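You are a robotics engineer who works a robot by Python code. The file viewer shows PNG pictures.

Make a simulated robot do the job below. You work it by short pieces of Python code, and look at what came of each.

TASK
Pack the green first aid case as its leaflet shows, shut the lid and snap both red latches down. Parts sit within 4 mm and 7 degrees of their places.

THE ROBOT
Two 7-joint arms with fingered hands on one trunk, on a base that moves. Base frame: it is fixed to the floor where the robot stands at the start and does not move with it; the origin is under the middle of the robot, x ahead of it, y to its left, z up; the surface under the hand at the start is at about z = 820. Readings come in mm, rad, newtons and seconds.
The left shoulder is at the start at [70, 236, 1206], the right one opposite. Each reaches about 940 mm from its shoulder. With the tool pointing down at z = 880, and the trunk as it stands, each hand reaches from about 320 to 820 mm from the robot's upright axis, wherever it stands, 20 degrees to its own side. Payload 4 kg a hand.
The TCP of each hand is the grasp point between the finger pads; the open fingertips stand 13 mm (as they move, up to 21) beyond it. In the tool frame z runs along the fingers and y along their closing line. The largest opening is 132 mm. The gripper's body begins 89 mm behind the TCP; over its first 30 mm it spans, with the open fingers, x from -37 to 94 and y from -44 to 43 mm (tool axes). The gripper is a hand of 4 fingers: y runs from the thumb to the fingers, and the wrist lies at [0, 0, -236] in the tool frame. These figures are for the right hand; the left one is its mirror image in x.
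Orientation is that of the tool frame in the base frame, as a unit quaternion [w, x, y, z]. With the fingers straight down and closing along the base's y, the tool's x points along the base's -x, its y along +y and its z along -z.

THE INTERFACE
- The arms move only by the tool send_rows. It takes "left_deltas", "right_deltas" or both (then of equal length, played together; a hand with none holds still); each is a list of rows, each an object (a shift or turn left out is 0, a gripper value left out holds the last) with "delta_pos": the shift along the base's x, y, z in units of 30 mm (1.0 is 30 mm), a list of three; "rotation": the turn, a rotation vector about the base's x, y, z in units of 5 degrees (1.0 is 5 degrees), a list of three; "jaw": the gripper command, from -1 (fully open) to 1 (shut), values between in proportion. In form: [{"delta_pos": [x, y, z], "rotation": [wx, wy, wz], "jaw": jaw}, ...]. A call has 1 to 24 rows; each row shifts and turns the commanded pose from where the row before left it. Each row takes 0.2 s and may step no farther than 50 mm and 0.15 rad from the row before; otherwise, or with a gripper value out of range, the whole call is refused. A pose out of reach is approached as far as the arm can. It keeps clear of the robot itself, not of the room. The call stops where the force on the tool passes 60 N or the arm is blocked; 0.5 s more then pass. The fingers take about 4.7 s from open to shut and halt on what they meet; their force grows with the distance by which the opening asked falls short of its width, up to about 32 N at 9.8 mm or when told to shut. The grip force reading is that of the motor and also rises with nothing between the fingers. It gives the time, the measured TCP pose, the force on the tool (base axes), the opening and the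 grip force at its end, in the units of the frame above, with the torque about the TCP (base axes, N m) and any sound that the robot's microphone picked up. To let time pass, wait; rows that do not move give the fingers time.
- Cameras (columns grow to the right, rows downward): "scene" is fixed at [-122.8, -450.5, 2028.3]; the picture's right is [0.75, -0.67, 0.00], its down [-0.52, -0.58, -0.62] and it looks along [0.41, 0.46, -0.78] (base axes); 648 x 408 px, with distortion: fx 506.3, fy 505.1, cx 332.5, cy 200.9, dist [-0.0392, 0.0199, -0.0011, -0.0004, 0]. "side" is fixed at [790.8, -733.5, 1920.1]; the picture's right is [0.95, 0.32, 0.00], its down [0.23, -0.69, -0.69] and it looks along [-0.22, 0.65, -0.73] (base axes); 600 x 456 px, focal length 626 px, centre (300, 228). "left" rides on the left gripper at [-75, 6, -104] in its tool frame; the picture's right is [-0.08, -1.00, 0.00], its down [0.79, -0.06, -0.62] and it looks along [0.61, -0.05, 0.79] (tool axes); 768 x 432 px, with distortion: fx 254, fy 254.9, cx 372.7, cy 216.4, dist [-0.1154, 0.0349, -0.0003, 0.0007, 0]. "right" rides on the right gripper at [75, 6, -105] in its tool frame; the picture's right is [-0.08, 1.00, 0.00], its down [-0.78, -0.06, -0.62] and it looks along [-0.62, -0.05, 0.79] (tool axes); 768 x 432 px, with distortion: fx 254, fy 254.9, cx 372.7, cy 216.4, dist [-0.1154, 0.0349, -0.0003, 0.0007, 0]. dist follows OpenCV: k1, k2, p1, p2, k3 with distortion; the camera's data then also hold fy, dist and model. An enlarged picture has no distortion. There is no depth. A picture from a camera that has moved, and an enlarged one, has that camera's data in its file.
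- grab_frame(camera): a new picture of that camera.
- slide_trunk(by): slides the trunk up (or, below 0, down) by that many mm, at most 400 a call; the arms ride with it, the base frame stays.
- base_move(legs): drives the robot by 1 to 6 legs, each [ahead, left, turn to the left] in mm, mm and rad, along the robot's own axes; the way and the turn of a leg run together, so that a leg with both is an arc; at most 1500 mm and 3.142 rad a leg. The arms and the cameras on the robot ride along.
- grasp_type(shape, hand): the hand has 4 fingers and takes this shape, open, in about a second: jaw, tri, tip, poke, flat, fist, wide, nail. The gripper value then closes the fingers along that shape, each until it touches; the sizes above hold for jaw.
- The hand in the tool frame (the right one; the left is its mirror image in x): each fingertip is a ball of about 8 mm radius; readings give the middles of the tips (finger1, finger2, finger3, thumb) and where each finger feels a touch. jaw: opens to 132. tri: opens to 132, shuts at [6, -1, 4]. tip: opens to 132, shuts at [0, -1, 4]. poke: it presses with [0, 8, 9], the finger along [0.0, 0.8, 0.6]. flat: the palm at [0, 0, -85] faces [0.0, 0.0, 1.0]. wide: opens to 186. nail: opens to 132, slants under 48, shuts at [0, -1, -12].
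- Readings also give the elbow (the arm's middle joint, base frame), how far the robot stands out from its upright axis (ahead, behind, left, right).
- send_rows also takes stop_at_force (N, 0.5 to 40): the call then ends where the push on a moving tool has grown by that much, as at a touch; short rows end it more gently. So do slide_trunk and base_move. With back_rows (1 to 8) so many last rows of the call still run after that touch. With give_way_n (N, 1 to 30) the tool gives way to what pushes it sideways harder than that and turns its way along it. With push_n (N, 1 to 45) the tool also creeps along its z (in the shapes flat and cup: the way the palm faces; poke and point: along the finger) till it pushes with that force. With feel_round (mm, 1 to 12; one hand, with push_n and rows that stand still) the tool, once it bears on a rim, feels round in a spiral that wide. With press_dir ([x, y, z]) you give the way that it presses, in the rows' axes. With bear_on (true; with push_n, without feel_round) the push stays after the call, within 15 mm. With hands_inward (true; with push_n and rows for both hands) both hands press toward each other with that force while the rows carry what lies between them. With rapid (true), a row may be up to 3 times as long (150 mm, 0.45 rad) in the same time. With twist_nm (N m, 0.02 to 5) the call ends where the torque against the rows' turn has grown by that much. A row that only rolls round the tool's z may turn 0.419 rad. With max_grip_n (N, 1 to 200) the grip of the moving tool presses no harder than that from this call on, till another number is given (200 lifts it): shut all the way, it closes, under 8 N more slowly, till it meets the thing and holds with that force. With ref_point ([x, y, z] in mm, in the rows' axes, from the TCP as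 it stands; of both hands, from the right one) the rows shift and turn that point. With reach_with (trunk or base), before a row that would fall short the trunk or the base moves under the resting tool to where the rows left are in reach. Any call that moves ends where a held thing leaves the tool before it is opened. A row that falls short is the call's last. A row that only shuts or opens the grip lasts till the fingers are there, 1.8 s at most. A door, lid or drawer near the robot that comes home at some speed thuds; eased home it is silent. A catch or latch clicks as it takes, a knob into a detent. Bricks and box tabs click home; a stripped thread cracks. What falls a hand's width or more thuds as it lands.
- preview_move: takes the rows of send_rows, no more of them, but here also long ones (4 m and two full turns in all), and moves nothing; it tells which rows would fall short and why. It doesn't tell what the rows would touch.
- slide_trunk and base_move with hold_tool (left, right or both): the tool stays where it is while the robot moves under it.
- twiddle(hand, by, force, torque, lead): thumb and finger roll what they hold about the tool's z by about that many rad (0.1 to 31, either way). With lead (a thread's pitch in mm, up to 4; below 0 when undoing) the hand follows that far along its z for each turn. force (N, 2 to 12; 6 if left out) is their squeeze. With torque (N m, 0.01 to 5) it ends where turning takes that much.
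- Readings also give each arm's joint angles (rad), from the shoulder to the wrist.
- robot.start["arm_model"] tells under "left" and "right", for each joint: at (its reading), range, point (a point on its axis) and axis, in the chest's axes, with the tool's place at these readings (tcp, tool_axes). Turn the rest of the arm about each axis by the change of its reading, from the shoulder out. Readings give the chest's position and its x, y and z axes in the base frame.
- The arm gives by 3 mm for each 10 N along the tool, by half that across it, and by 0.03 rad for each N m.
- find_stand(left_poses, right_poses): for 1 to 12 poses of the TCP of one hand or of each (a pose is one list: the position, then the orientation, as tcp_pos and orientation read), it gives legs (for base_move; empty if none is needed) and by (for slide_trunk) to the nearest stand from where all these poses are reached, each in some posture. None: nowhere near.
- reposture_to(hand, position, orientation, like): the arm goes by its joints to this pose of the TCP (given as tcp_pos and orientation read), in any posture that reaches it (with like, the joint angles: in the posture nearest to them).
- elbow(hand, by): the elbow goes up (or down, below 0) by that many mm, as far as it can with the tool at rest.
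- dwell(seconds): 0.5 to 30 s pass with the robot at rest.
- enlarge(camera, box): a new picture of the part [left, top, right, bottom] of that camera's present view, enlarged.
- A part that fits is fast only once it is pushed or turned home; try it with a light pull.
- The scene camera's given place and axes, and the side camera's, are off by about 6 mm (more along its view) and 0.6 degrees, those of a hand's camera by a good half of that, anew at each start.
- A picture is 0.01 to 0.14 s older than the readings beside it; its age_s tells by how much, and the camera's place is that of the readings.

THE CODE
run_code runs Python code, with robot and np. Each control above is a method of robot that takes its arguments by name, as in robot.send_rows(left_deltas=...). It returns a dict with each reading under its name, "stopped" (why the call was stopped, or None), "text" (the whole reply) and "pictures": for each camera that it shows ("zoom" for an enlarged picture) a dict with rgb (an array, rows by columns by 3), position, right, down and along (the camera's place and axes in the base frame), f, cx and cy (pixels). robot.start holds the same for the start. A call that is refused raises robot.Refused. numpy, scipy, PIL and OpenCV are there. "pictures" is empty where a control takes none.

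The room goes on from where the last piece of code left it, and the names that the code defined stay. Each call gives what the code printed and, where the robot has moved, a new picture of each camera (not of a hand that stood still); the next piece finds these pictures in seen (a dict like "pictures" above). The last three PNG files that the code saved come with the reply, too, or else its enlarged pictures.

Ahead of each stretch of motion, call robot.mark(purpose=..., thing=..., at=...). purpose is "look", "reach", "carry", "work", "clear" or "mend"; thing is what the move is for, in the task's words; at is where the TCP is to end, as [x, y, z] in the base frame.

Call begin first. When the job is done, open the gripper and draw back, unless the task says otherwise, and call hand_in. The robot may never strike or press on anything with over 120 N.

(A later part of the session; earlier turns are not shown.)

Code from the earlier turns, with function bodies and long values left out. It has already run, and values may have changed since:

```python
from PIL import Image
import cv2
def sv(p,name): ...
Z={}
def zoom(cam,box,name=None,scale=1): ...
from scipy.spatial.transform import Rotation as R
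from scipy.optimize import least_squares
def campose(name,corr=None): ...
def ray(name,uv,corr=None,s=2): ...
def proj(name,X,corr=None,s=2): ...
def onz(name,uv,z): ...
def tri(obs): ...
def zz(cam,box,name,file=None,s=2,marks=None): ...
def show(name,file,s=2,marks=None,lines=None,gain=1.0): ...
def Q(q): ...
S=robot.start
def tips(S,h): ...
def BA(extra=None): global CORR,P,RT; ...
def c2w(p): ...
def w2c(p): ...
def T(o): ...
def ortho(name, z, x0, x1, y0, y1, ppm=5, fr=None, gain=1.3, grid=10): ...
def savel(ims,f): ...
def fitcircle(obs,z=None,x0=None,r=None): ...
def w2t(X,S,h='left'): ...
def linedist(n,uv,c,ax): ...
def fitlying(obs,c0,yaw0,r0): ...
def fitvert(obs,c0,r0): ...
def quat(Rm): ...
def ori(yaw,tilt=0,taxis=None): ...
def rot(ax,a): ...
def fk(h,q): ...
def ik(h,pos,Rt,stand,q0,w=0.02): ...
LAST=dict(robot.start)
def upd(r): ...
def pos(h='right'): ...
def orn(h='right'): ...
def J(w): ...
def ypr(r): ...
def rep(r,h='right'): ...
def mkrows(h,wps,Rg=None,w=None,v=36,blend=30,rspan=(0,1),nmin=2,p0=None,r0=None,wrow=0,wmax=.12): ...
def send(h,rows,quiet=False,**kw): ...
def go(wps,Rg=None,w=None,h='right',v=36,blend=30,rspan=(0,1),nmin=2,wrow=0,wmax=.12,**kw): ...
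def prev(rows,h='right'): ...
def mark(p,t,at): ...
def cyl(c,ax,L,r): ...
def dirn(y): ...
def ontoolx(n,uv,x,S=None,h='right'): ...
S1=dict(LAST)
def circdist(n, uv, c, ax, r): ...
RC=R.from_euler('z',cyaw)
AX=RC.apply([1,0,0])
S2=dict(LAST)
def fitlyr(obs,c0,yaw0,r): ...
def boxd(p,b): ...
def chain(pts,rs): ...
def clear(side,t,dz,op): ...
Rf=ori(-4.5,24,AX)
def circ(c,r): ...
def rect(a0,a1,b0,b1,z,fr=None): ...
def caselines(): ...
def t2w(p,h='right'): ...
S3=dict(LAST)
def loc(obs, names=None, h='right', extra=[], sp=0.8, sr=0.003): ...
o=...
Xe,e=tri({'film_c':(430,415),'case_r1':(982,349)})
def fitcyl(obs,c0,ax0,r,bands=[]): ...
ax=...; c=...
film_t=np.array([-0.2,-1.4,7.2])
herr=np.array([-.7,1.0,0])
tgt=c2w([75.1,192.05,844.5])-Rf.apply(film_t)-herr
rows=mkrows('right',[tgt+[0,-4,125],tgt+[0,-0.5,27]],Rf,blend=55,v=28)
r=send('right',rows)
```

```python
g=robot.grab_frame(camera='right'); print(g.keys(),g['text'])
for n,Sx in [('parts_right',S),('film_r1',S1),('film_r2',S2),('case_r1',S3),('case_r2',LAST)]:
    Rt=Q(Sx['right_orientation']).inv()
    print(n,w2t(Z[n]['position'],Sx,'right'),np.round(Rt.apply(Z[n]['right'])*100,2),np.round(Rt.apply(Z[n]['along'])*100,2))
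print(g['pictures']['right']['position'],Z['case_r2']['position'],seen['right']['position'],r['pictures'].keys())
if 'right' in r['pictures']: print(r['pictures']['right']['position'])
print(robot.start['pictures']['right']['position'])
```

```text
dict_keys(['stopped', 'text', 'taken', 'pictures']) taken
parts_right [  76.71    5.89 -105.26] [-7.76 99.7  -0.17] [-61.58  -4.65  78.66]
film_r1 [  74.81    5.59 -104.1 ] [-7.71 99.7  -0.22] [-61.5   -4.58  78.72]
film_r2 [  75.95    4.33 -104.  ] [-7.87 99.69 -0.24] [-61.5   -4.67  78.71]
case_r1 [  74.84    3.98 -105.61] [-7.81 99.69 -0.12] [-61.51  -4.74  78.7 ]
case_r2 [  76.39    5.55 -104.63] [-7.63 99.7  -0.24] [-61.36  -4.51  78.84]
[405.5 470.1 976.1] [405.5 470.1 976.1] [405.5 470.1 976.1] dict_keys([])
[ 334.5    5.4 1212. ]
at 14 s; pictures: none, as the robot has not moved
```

```python
MOUNT=np.array([75.3,5.6,-104.7]); r_=np.array([-.0776,.997,-.002]); a_=np.array([-.6149,-.0463,.7873]); MC=np.array([r_,np.cross(a_,r_),a_]).T; U,_,Vt=np.linalg.svd(MC); MC=U@Vt
def toolpose(name):
    p=Z[name]; M=np.array([p['right'],p['down'],p['along']],float).T; U,_,Vt=np.linalg.svd(M); M=U@Vt
    Rt=R.from_matrix(M@MC.T); return np.array(p['position'])-Rt.apply(MOUNT),Rt
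P['sFR']=c2w([17.95,181.97,843.85]);P['sFL']=c2w([18.03,202.96,843.85])
o=[('case_r2',uv,k) for k,uv in {'cFL':(1370,73),'fFL':(499,417),'fFR':(82,495),'pFR':(611,425),'pBR':(705,804),'sFR':(671,297),'sFL':(795,278)}.items()]
x=loc(o)
print(toolpose('case_r2')[0],ypr(toolpose('case_r2')[1]),w2c(onz('case_r2',(0,224),908.2)),w2c(onz('case_r2',(700,148),908.2)))
def fitcyl(obs,c0,ax0,r,bands=[]):
    ax0=np.array(ax0); n0=np.cross([0,0,1],ax0); n0/=np.linalg.norm(n0)
    def g(x):
        x=x-1; ax=ax0+n0*x[3]/50+np.array([0,0,x[4]/50]); return np.array(c0)+x[:3],ax/np.linalg.norm(ax)
    def bd(n,uv,c,ax,s):
        o,d=ray(n,uv); e=o-c; dp=d-ax*(d@ax); ep=e-ax*(e@ax); A=dp@dp;B=dp@ep;C=ep@ep-r*r; t=(-B-np.sqrt(max(B*B-A*C,0)))/A; return (e+t*d)@ax-s
    def f(x):
        c,ax=g(x)
        return [linedist(n,uv,c,ax)-r for n,l in obs.items() for uv in l]+[bd(n,uv,c,ax,s) for n,uv,s in bands]+list((x[:3]-1)*.02)+list((x[3:]-1)*.05)
    s=least_squares(f,np.ones(5)); print('res',np.round(s.fun[:-5],1)); return g(s.x)
c,ax=fitcyl({'case_r2':[(652,400),(673,500),(691,580),(742,850),(962,360),(959,475),(955,565),(947,830)],'film_s':[(720,557),(880,598),(480,490),(880,398),(930,412),(790,372)]},t2w(film_t),AX,21,[('case_r2',(790,608),-24.15),('case_r2',(826,856),24.15),('film_s',(778,480),24.15)])
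print(w2c(c),np.degrees(np.arctan2(ax[1],ax[0])),np.degrees(ax[2]))
```

```text
hand error [-0.49  0.14  0.97] [-0.03 -0.01 -0.07] res [0.47 0.12 0.18 0.68 1.   0.36 0.48]
[482.86 501.72 879.03] [-4.63  0.1  24.03] [ -0.05 127.91 908.2 ] [ -0.17 170.91 908.2 ]
res [ 0.4  0.1 -0.3 -0.3  0.3  0.5  0.4  0.7  0.5 -0.4  0.6 -0.5 -0.6 -0.2  0.   0.4 -0.5]
[ 75.43 191.46 871.06] -5.634711101138217 0.48027020019426636
at 14 s; pictures: none, as the robot has not moved
```

```python
def rel(d,rot=(0,0,0),n=4,w=None,wts=None):
    wts=np.ones(n) if wts is None else np.array(wts,float); wts=wts/wts.sum()
    rows=[{'delta_pos':[float(v) for v in np.array(d,float)*k/30],'rotation':[float(v) for v in np.array(rot,float)*k/5]} for k in wts]
    if w is not None:
        for q in rows:q['jaw']=J(w)
    return rows
d=RC.apply([-.3,.5,0])
rows=rel(d+[0,0,-5],(0,0,.9),1)+rel([0,0,-19.5],wts=[5,5,4,3,2.5])
r=send('right',rows,stop_at_force=3.5)
zz('right',[150,0,560,260],'case_r3'); show('case_r3','a.png',2,[P[k] for k in['pFL','pFR','pBL','pBR']],gain=1.8)
zz('side',[285,110,385,186],'film_s'); show('film_s','b.png',2,list(tips(LAST,'right')),caselines()[:2],gain=1.5)
```

```text
stopped stopped in row 6 (right hand): the force on the tool changed by as much as was asked; the commanded pose now lies on the row's line, as far along as the tool got t 15.9
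right pos [483.4 500.5 855.2] ypr [-3.96  0.14 24.14] F [1.2, 2.7, -0.1] M [0.01, -0.03, -0.04] open 38.8 grip 14.0
tips [[23.0, 27.0, 4.7], [-0.3, 26.1, 4.7], [-23.1, 26.3, 4.9], [-0.1, -28.1, 2.7]] q [1.702, 0.086, -1.941, 1.635, -0.782, 0.084, 1.648] elbow [418.1, 107.8, 1239.8]
  > right_touch: [[22.8, 20.7, 4.8], [0.5, 21.2, 5.0], [-23.0, 20.2, 6.0], [0.3, -20.5, 4.2]]
at 16 s; pictures: scene, right, side, a.png, b.png
```

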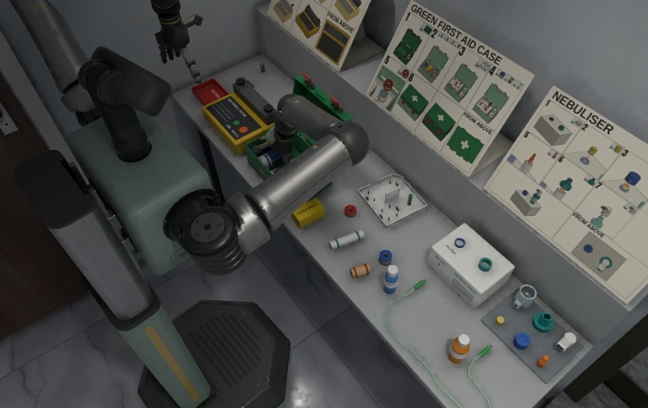

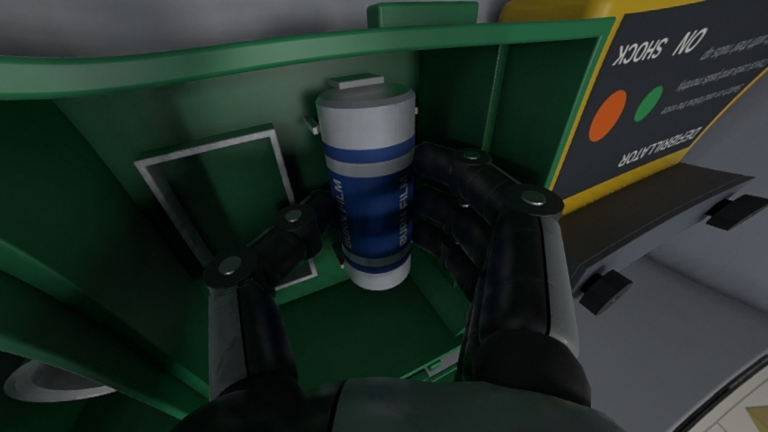

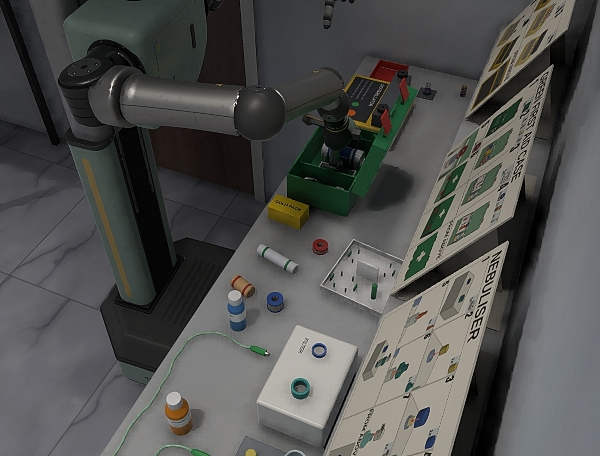

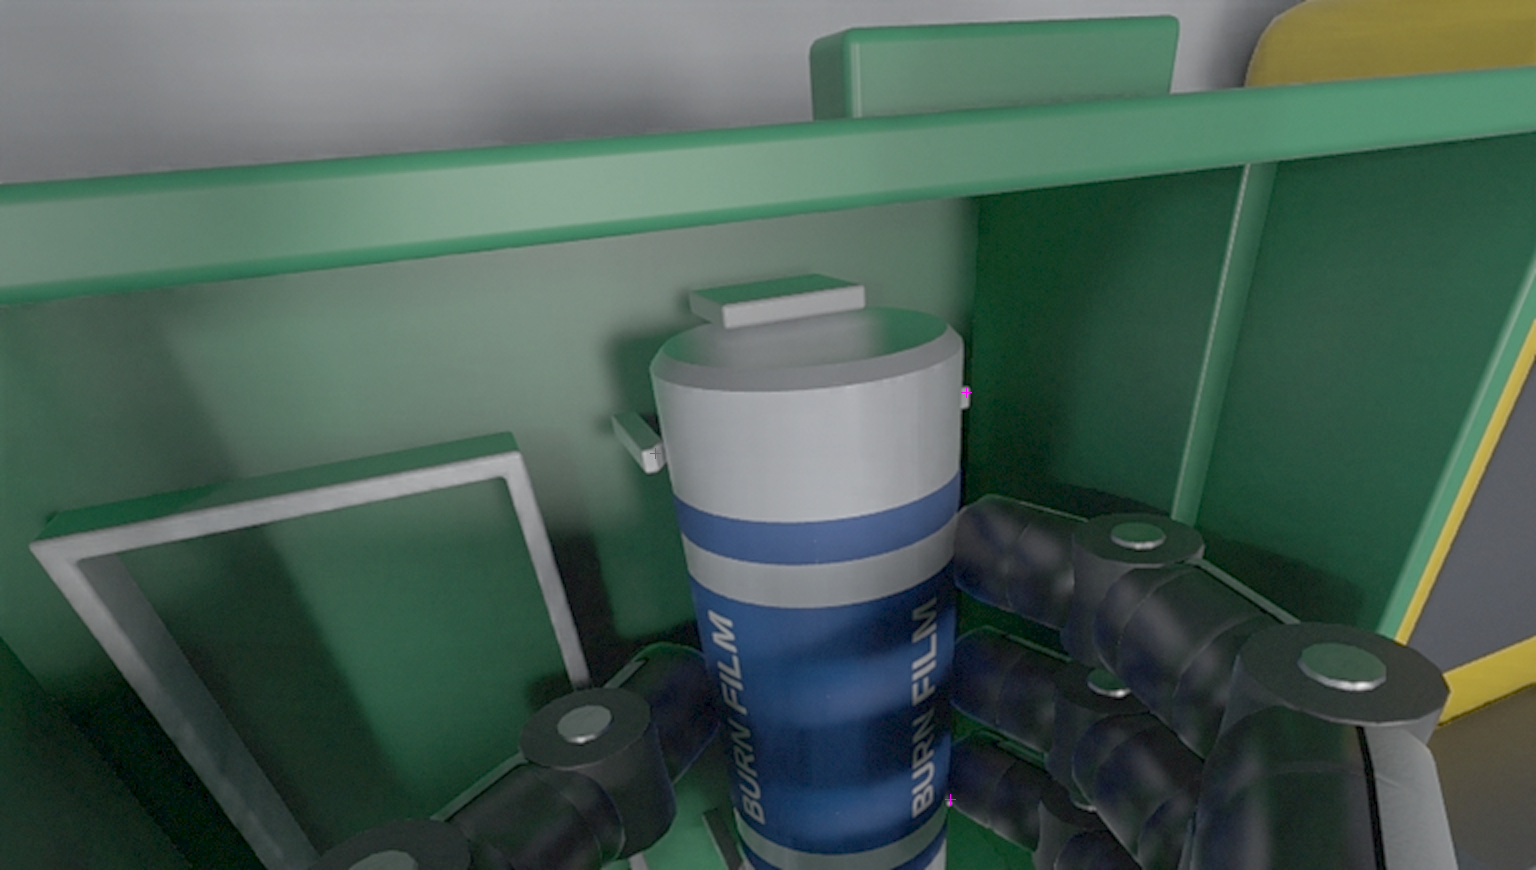

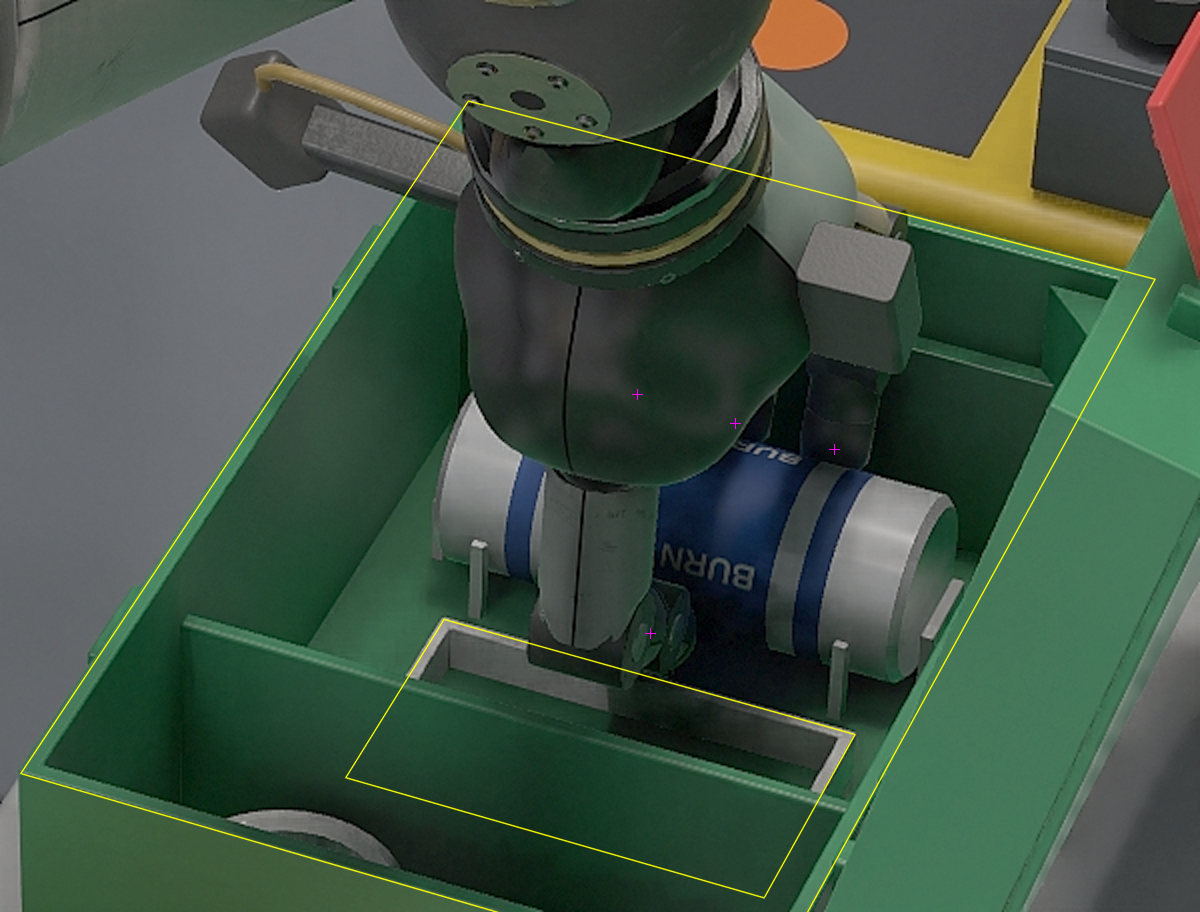

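```python
p=pos()
mark('clear','burn film',p+[0,-22,80])
rows=rel([0,.8,.3],n=1,w=46)+[{'jaw':J(46)}]+rel([0,-9,30],wts=[1,2,3])
r=send('right',rows)
if not r['stopped']:
    pack=np.array([417.0,264.0,855.5]); Rp=ori(81.85)
    mark('reach','cold pack',pack)
    p=pos()
    rows=mkrows('right',[p+[-3,-25,90],pack+[0,0,120],pack+[0,0,38]],Rp,w=106,blend=55,rspan=(.1,.8),wrow=3,v=34)
    prev(rows)
    r=send('right',rows)
    zz('right',[150,0,620,270],'pack_r1'); show('pack_r1','a.png',2,[P[k] for k in['kFL','kFR','kBL','kBR']],caselines()[:1],gain=1.4)
    zz('side',[285,110,385,186],'film_s'); show('film_s','b.png',2,None,caselines()[:2]+cyl(c2w([75.1,192.05,844.5]),AX,104,21),gain=1.5)
```

```text
stopped None t 18.2
right pos [484.2 493.2 886. ] ypr [-3.96  0.14 24.14] F [0.2, -0.6, -0.4] M [0.0, 0.02, -0.02] open 47.1 grip 0.0
tips [[23.1, 30.6, 5.0], [-0.2, 31.4, 4.3], [-23.0, 31.3, 4.8], [0.2, -33.0, 4.5]] q [1.749, 0.12, -1.897, 1.679, -0.824, 0.113, 1.67] elbow [414.3, 99.8, 1257.6]
22 every row is in reach
right fingertips at the last pose, as now bent (base frame): [[383.0, 244.0, 889.0], [386.0, 267.0, 889.0], [389.0, 290.0, 889.0], [449.0, 259.0, 890.0]]
stopped None t 23.2
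right pos [416.3 262.1 894.8] ypr [82.13 -0.15  0.17] F [0.3, -0.6, 0.3] M [-0.02, 0.0, -0.02] open 104.5 grip 0.1
tips [[22.7, 60.4, 5.8], [0.4, 61.4, 4.9], [-22.7, 60.4, 5.2], [0.2, -62.0, 4.0]] q [2.129, 0.305, -2.224, 2.149, -0.906, 0.211, 0.298] elbow [368.2, 29.9, 1371.2]
at 23 s; pictures: scene, right, side, a.png, b.png
```

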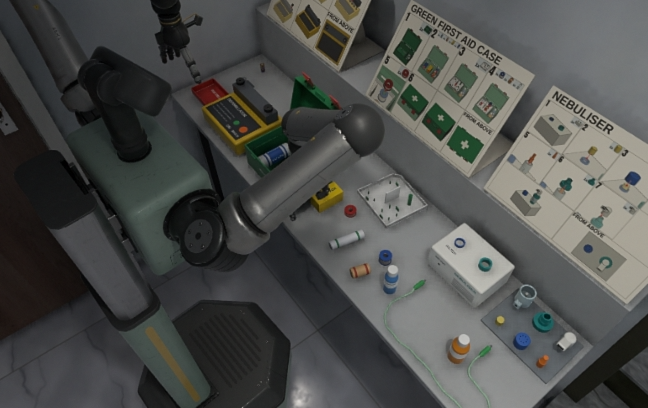

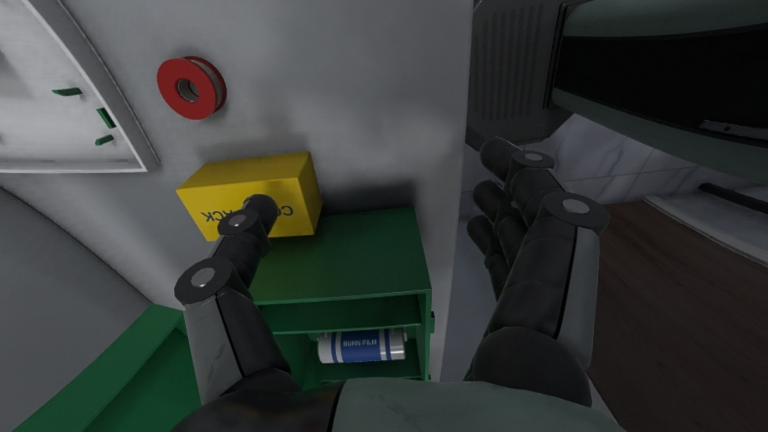

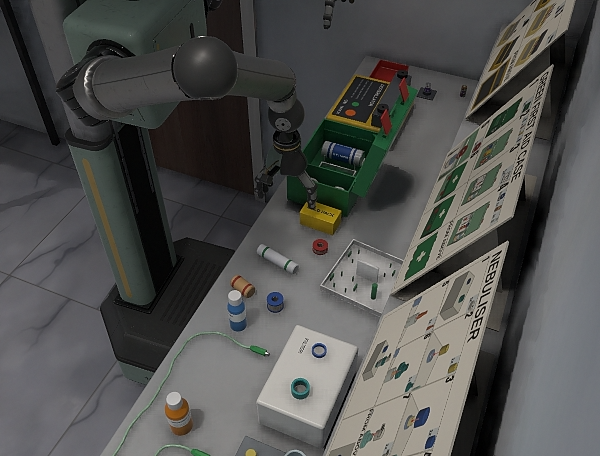

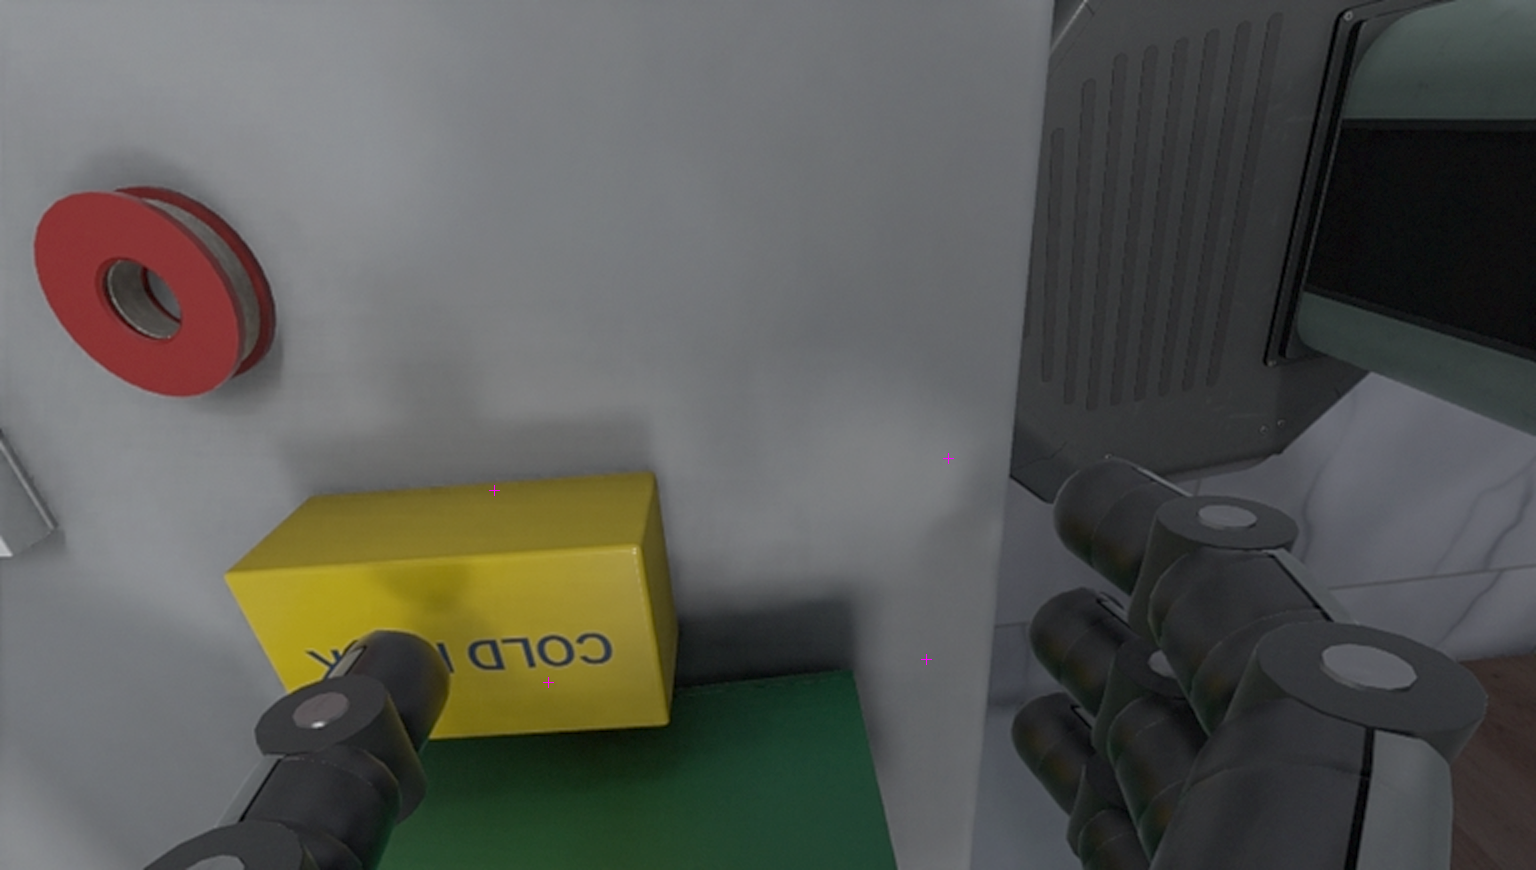

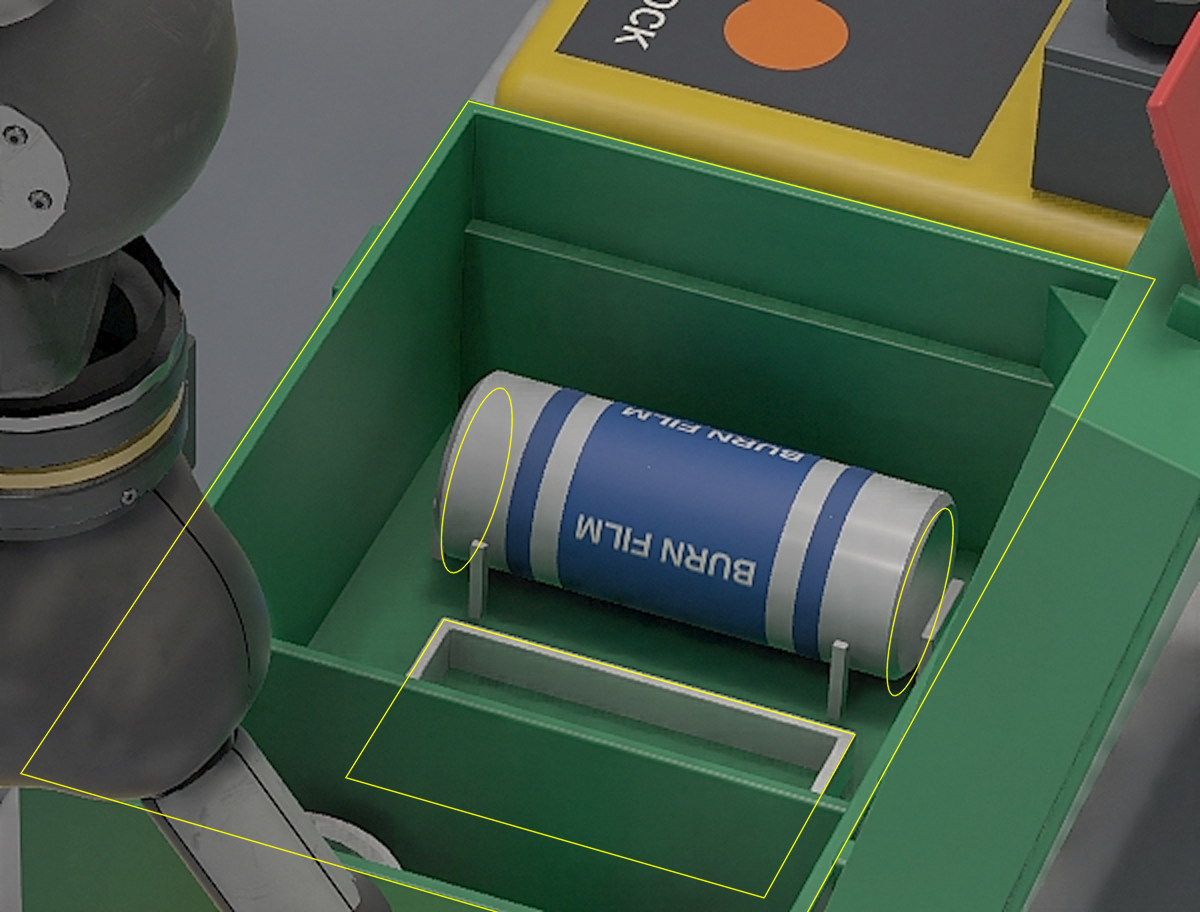

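```python
print(r['text'])
zz('side',[275,180,375,256],'pack_s'); show('pack_s','a.png',2,[P['red'],P['tFL']]+list(tips(LAST,'right')),caselines()[:1],gain=1.4)
zz('scene',[280,165,388,233],'pack_c'); show('pack_c','b.png',2,[P['red'],P['tFL']]+list(tips(LAST,'right')),gain=1.4)
for uv in [(225,573),(640,545),(670,726)]: print(onz('pack_r1',uv,861.7))
print(onz('pack_r1',(138,298),835.3),P['red'])
a=robot.start['pictures']['side']['rgb'].astype(int); b=robot.grab_frame(camera='side')['pictures']['side']['rgb'].astype(int)
Image.fromarray(cv2.resize(np.clip(np.abs(a-b)*3,0,255).astype(np.uint8),None,fx=2,fy=2)).save('c.png')
```

```text
time: 23.2
left_tcp_pos: [374.8, 763.9, 1103.0]
left_orientation: [-0.001, 0.002, 1.0, -0.001]
left_force: [0.1, -0.2, 0.0]
left_moment: [0.01, -0.02, 0.03]
left_opening: 131.8
left_finger_force: 0.0
left_shape: jaw
left_fingertips: [[-22.7, 74.4, 5.1], [0.1, 74.2, 4.8], [23.2, 74.1, 4.7], [0.1, -76.0, 3.9]]
left_joint angles: [0.089, 2.337, 0.08, 2.152, -1.22, 0.719, -2.431]
left_elbow: [84.0, 830.7, 1448.2]
right_tcp_pos: [416.3, 262.1, 894.8]
right_orientation: [0.0, -0.657, 0.754, 0.002]
right_force: [0.3, -0.6, 0.3]
right_moment: [-0.02, 0.0, -0.02]
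right_opening: 104.5
right_finger_force: 0.1
right_shape: jaw
right_fingertips: [[22.7, 60.4, 5.8], [0.4, 61.4, 4.9], [-22.7, 60.4, 5.2], [0.2, -62.0, 4.0]]
right_joint angles: [2.129, 0.305, -2.224, 2.149, -0.906, 0.211, 0.298]
right_elbow: [368.2, 29.9, 1371.2]
right joints allow a turn about the tool's z of: [2.793, -3.316]
trunk travel left (down, up): [-686.0, 254.0]
robot x, y, heading: [1.1, 350.4, -0.003]
stands out: [495.0, 288.0, 569.0, 390.0]
chest position: [4.0, 349.8, 1207.0]
chest axes: [[1.0, -0.0042, -0.0027], [0.0042, 1.0, -0.0012], [0.0027, 0.0011, 1.0]]
[518.38 239.87 861.7 ]
[432.42 252.13 861.7 ]
[439.07 299.76 861.7 ]
[519.97 191.98 835.3 ] [520.62 192.07 835.26]
at 23 s; pictures: a.png, b.png, c.png
```

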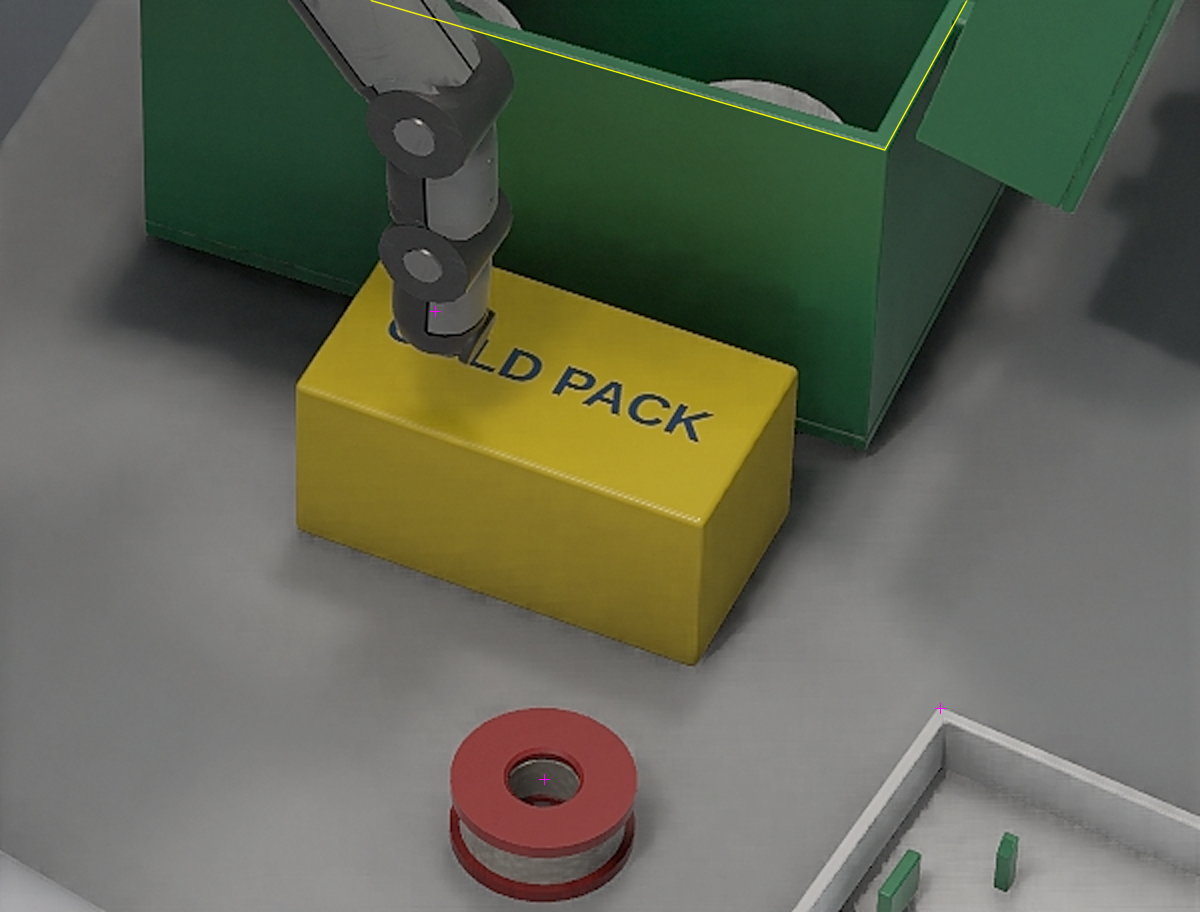

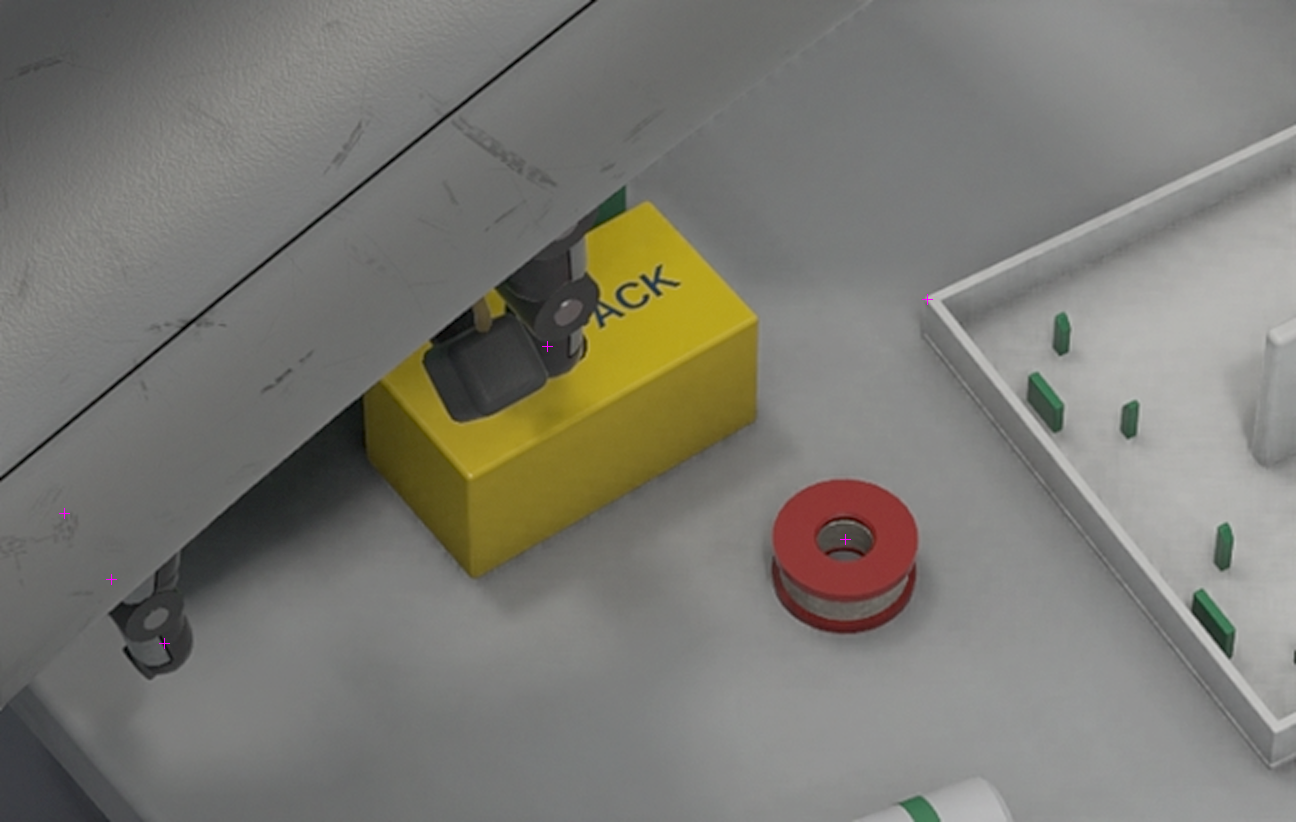

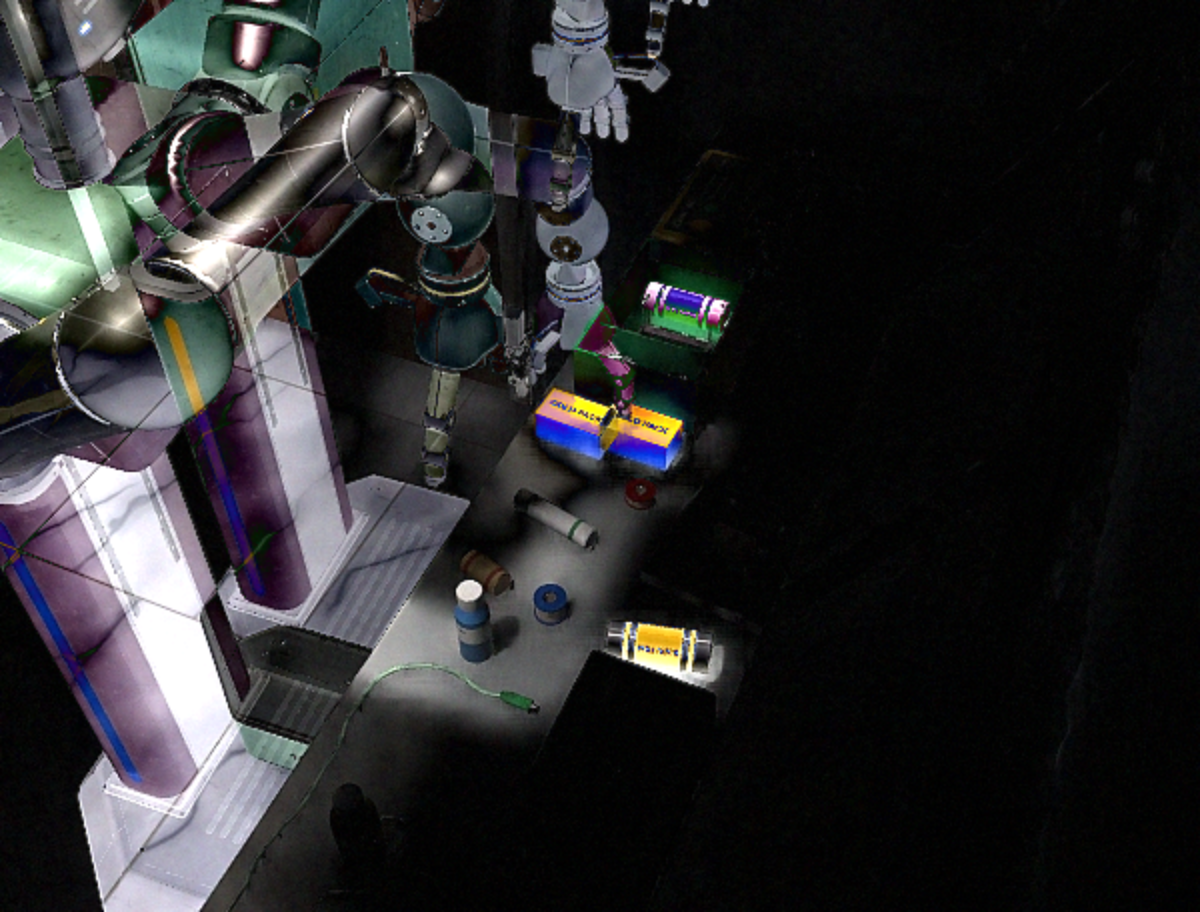

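```python
k={n:tri(o)[0] for n,o in {'FR':{'pack_s':(296,385),'pack_c':(470,479)},'BR':{'pack_s':(703,523),'pack_c':(758,317)},'BL':{'pack_s':(798,369),'pack_c':(648,201)}}.items()}
print(k); pc=(k['FR']+k['BL'])/2; d=k['BR']-k['FR']; print(pc,np.degrees(np.arctan2(d[1],d[0])),w2c(pc))
def here(h='right'):
    # mean of the TCP reading and of the one given with the hand camera
    p=robot.grab_frame(camera=h)['pictures'][h]; Z['_h']=p
    a,Ra=toolpose('_h'); return (a+pos(h))/2,R.concatenate([Ra,orn(h)]).mean()
p0,r0=here(); print(p0,ypr(r0))
pack=np.array([pc[0],pc[1],856.0])
mark('reach','cold pack',pack)
rows=mkrows('right',[pack+[0,0,36],pack],Rp,blend=12,v=20,p0=p0,r0=r0)
r=send('right',rows)
zz('right',[180,40,580,290],'pack_r2'); show('pack_r2','a.png',2,list(k.values()),gain=1.4)
```

```text
{'FR': array([450.08, 251.04, 863.9 ]), 'BR': array([536.74, 241.4 , 863.47]), 'BL': array([542.23, 288.11, 862.93])}
[496.15 269.57 863.41] -6.351193027275228 [106.15 -41.73 863.41]
[415.89 262.8  894.68] [82.12 -0.13  0.04]
stopped None t 25.5
right pos [496.3 269.1 856.2] ypr [82.13 -0.15  0.17] F [0.1, 0.5, 0.9] M [-0.02, 0.03, 0.0] open 104.6 grip 0.1
tips [[22.7, 60.4, 5.8], [0.4, 61.4, 4.9], [-22.7, 60.4, 5.2], [-0.3, -62.8, 3.5]] q [1.977, 0.253, -2.244, 1.829, -0.93, 0.244, 0.084] elbow [390.9, 48.6, 1323.8]
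at 26 s; pictures: scene, right, side, a.png
```

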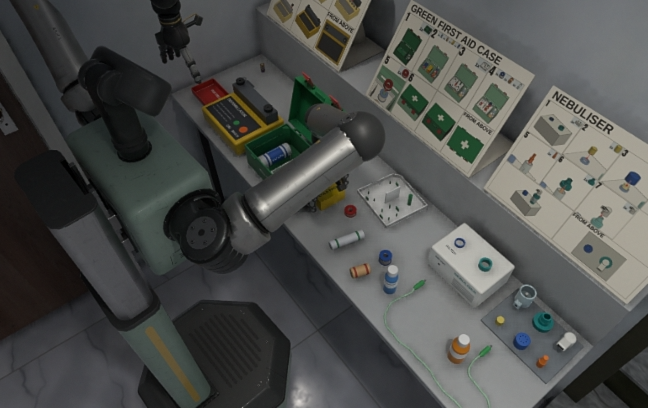

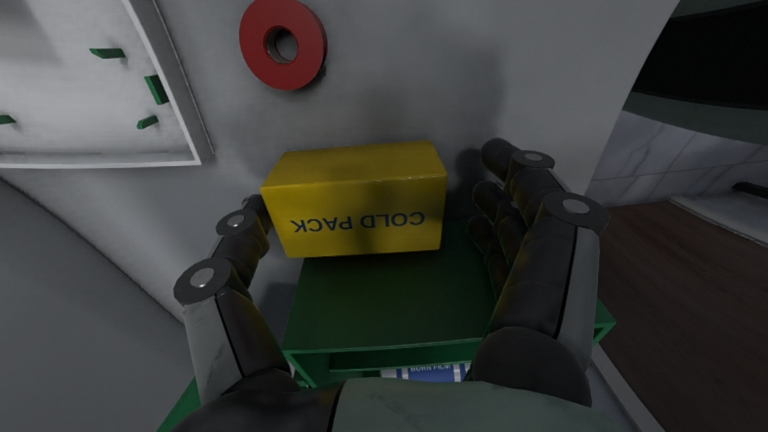

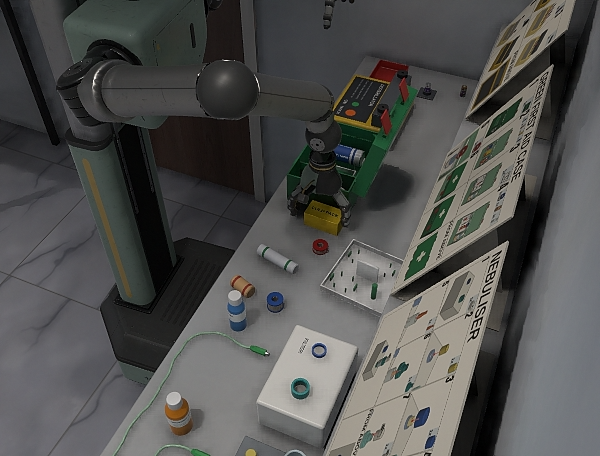

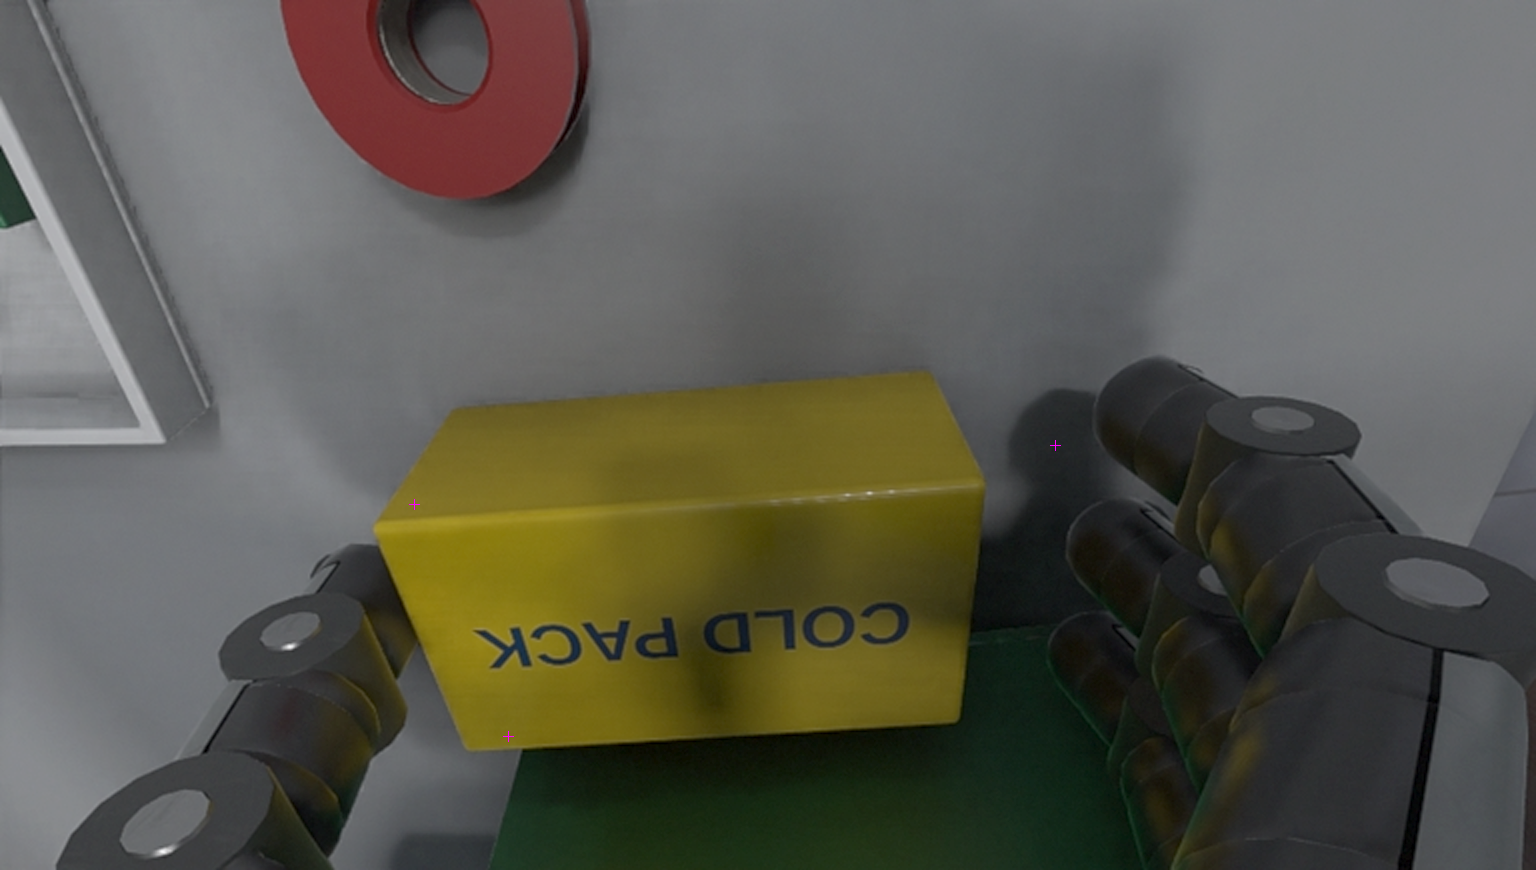

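```python
import time
for uv in [(373,528),(986,483),(960,724),(467,752)]: print(onz('pack_r2',uv,861.7))
a=zz('right',[180,40,580,290],'pack_r3')['rgb'].astype(int); time.sleep(1.0)
b=zz('right',[180,40,580,290],'pack_r4')['rgb'].astype(int)
def ymask(im): return (im[...,0]-im[...,2]>35)&(im[...,1]-im[...,2]>30)
for im in (Z['pack_r2']['rgb'].astype(int),a,b): print(np.argwhere(ymask(im)).mean(0))
show('pack_r4','a.png',2,[P['tFL']],gain=1.4)
```

```text
[545.35 244.64 861.7 ]
[458.66 256.11 861.7 ]
[464.59 303.37 861.7 ]
[551.74 291.48 861.7 ]
[277.37 340.57]
[277.94 341.89]
[278.01 342.02]
at 26 s; pictures: a.png
```

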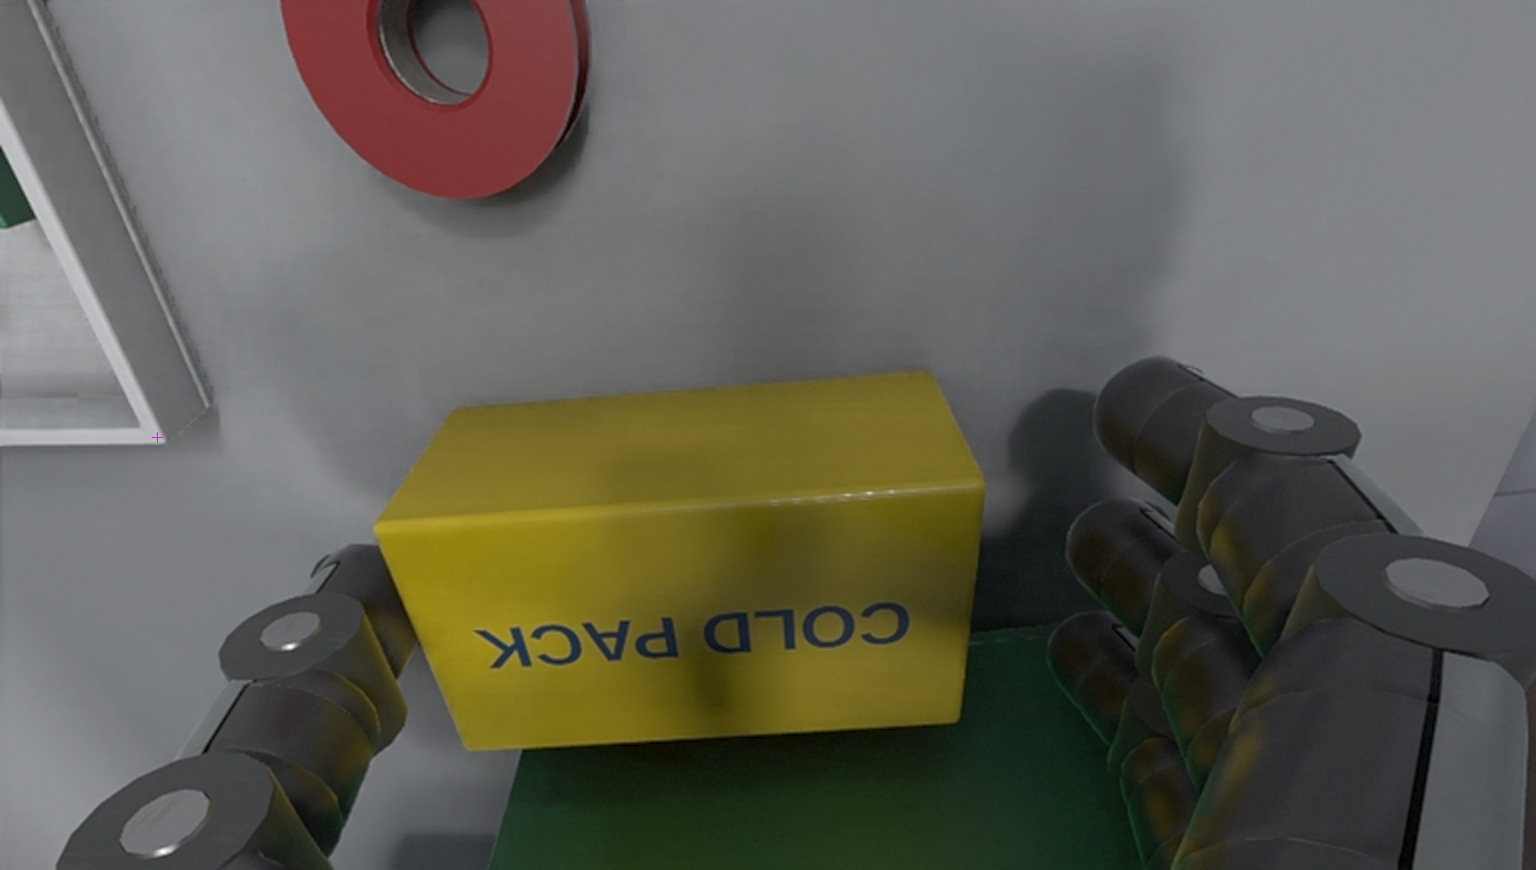

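```python
pc=np.mean([onz('pack_r2',uv,862.3) for uv in [(373,528),(986,483),(960,724),(467,752)]],0)
tp,tR=toolpose('pack_r2'); dt=tR.inv().apply(pc-tp); print(pc,w2c(pc),dt)
d=tR.apply([dt[0]+.4,dt[1]+.7,0]); print(d)
mark('reach','cold pack',pos()+d)
rows=rel(d,n=2)+[{'jaw':J(76)},{'jaw':J(76)}]
rows[1]['jaw']=J(76)
r=send('right',rows,max_grip_n=14)
zz('right',[180,40,580,290],'pack_r3'); show('pack_r3','a.png',2,None,gain=1.4)
```

```text
[504.94 273.43 862.3 ] [114.61 -37.19 862.3 ] [-4.9  -8.75 -5.69]
[8.58 3.36 0.  ]
stopped None t 26.8
right pos [505.4 274.  855.4] ypr [82.13 -0.16  0.01] F [-0.6, 0.6, 0.0] M [-0.02, -0.01, 0.0] open 83.6 grip 14.0
tips [[23.6, 49.4, 4.6], [0.6, 49.1, 5.3], [-23.8, 47.8, 4.8], [-0.3, -53.9, 5.1]] q [1.953, 0.246, -2.224, 1.787, -0.955, 0.248, 0.058] elbow [396.5, 51.6, 1316.5]
  > left_mean force: [0.02, 0.29, -0.24]
  > right_mean force: [-0.06, -0.03, -0.03]
  > right_touch: [[23.3, 41.8, 4.8], [0.2, 41.7, 5.1], [-23.1, 41.4, 5.1], [-0.1, -45.9, 3.4]]
at 27 s; pictures: scene, right, side, a.png
```

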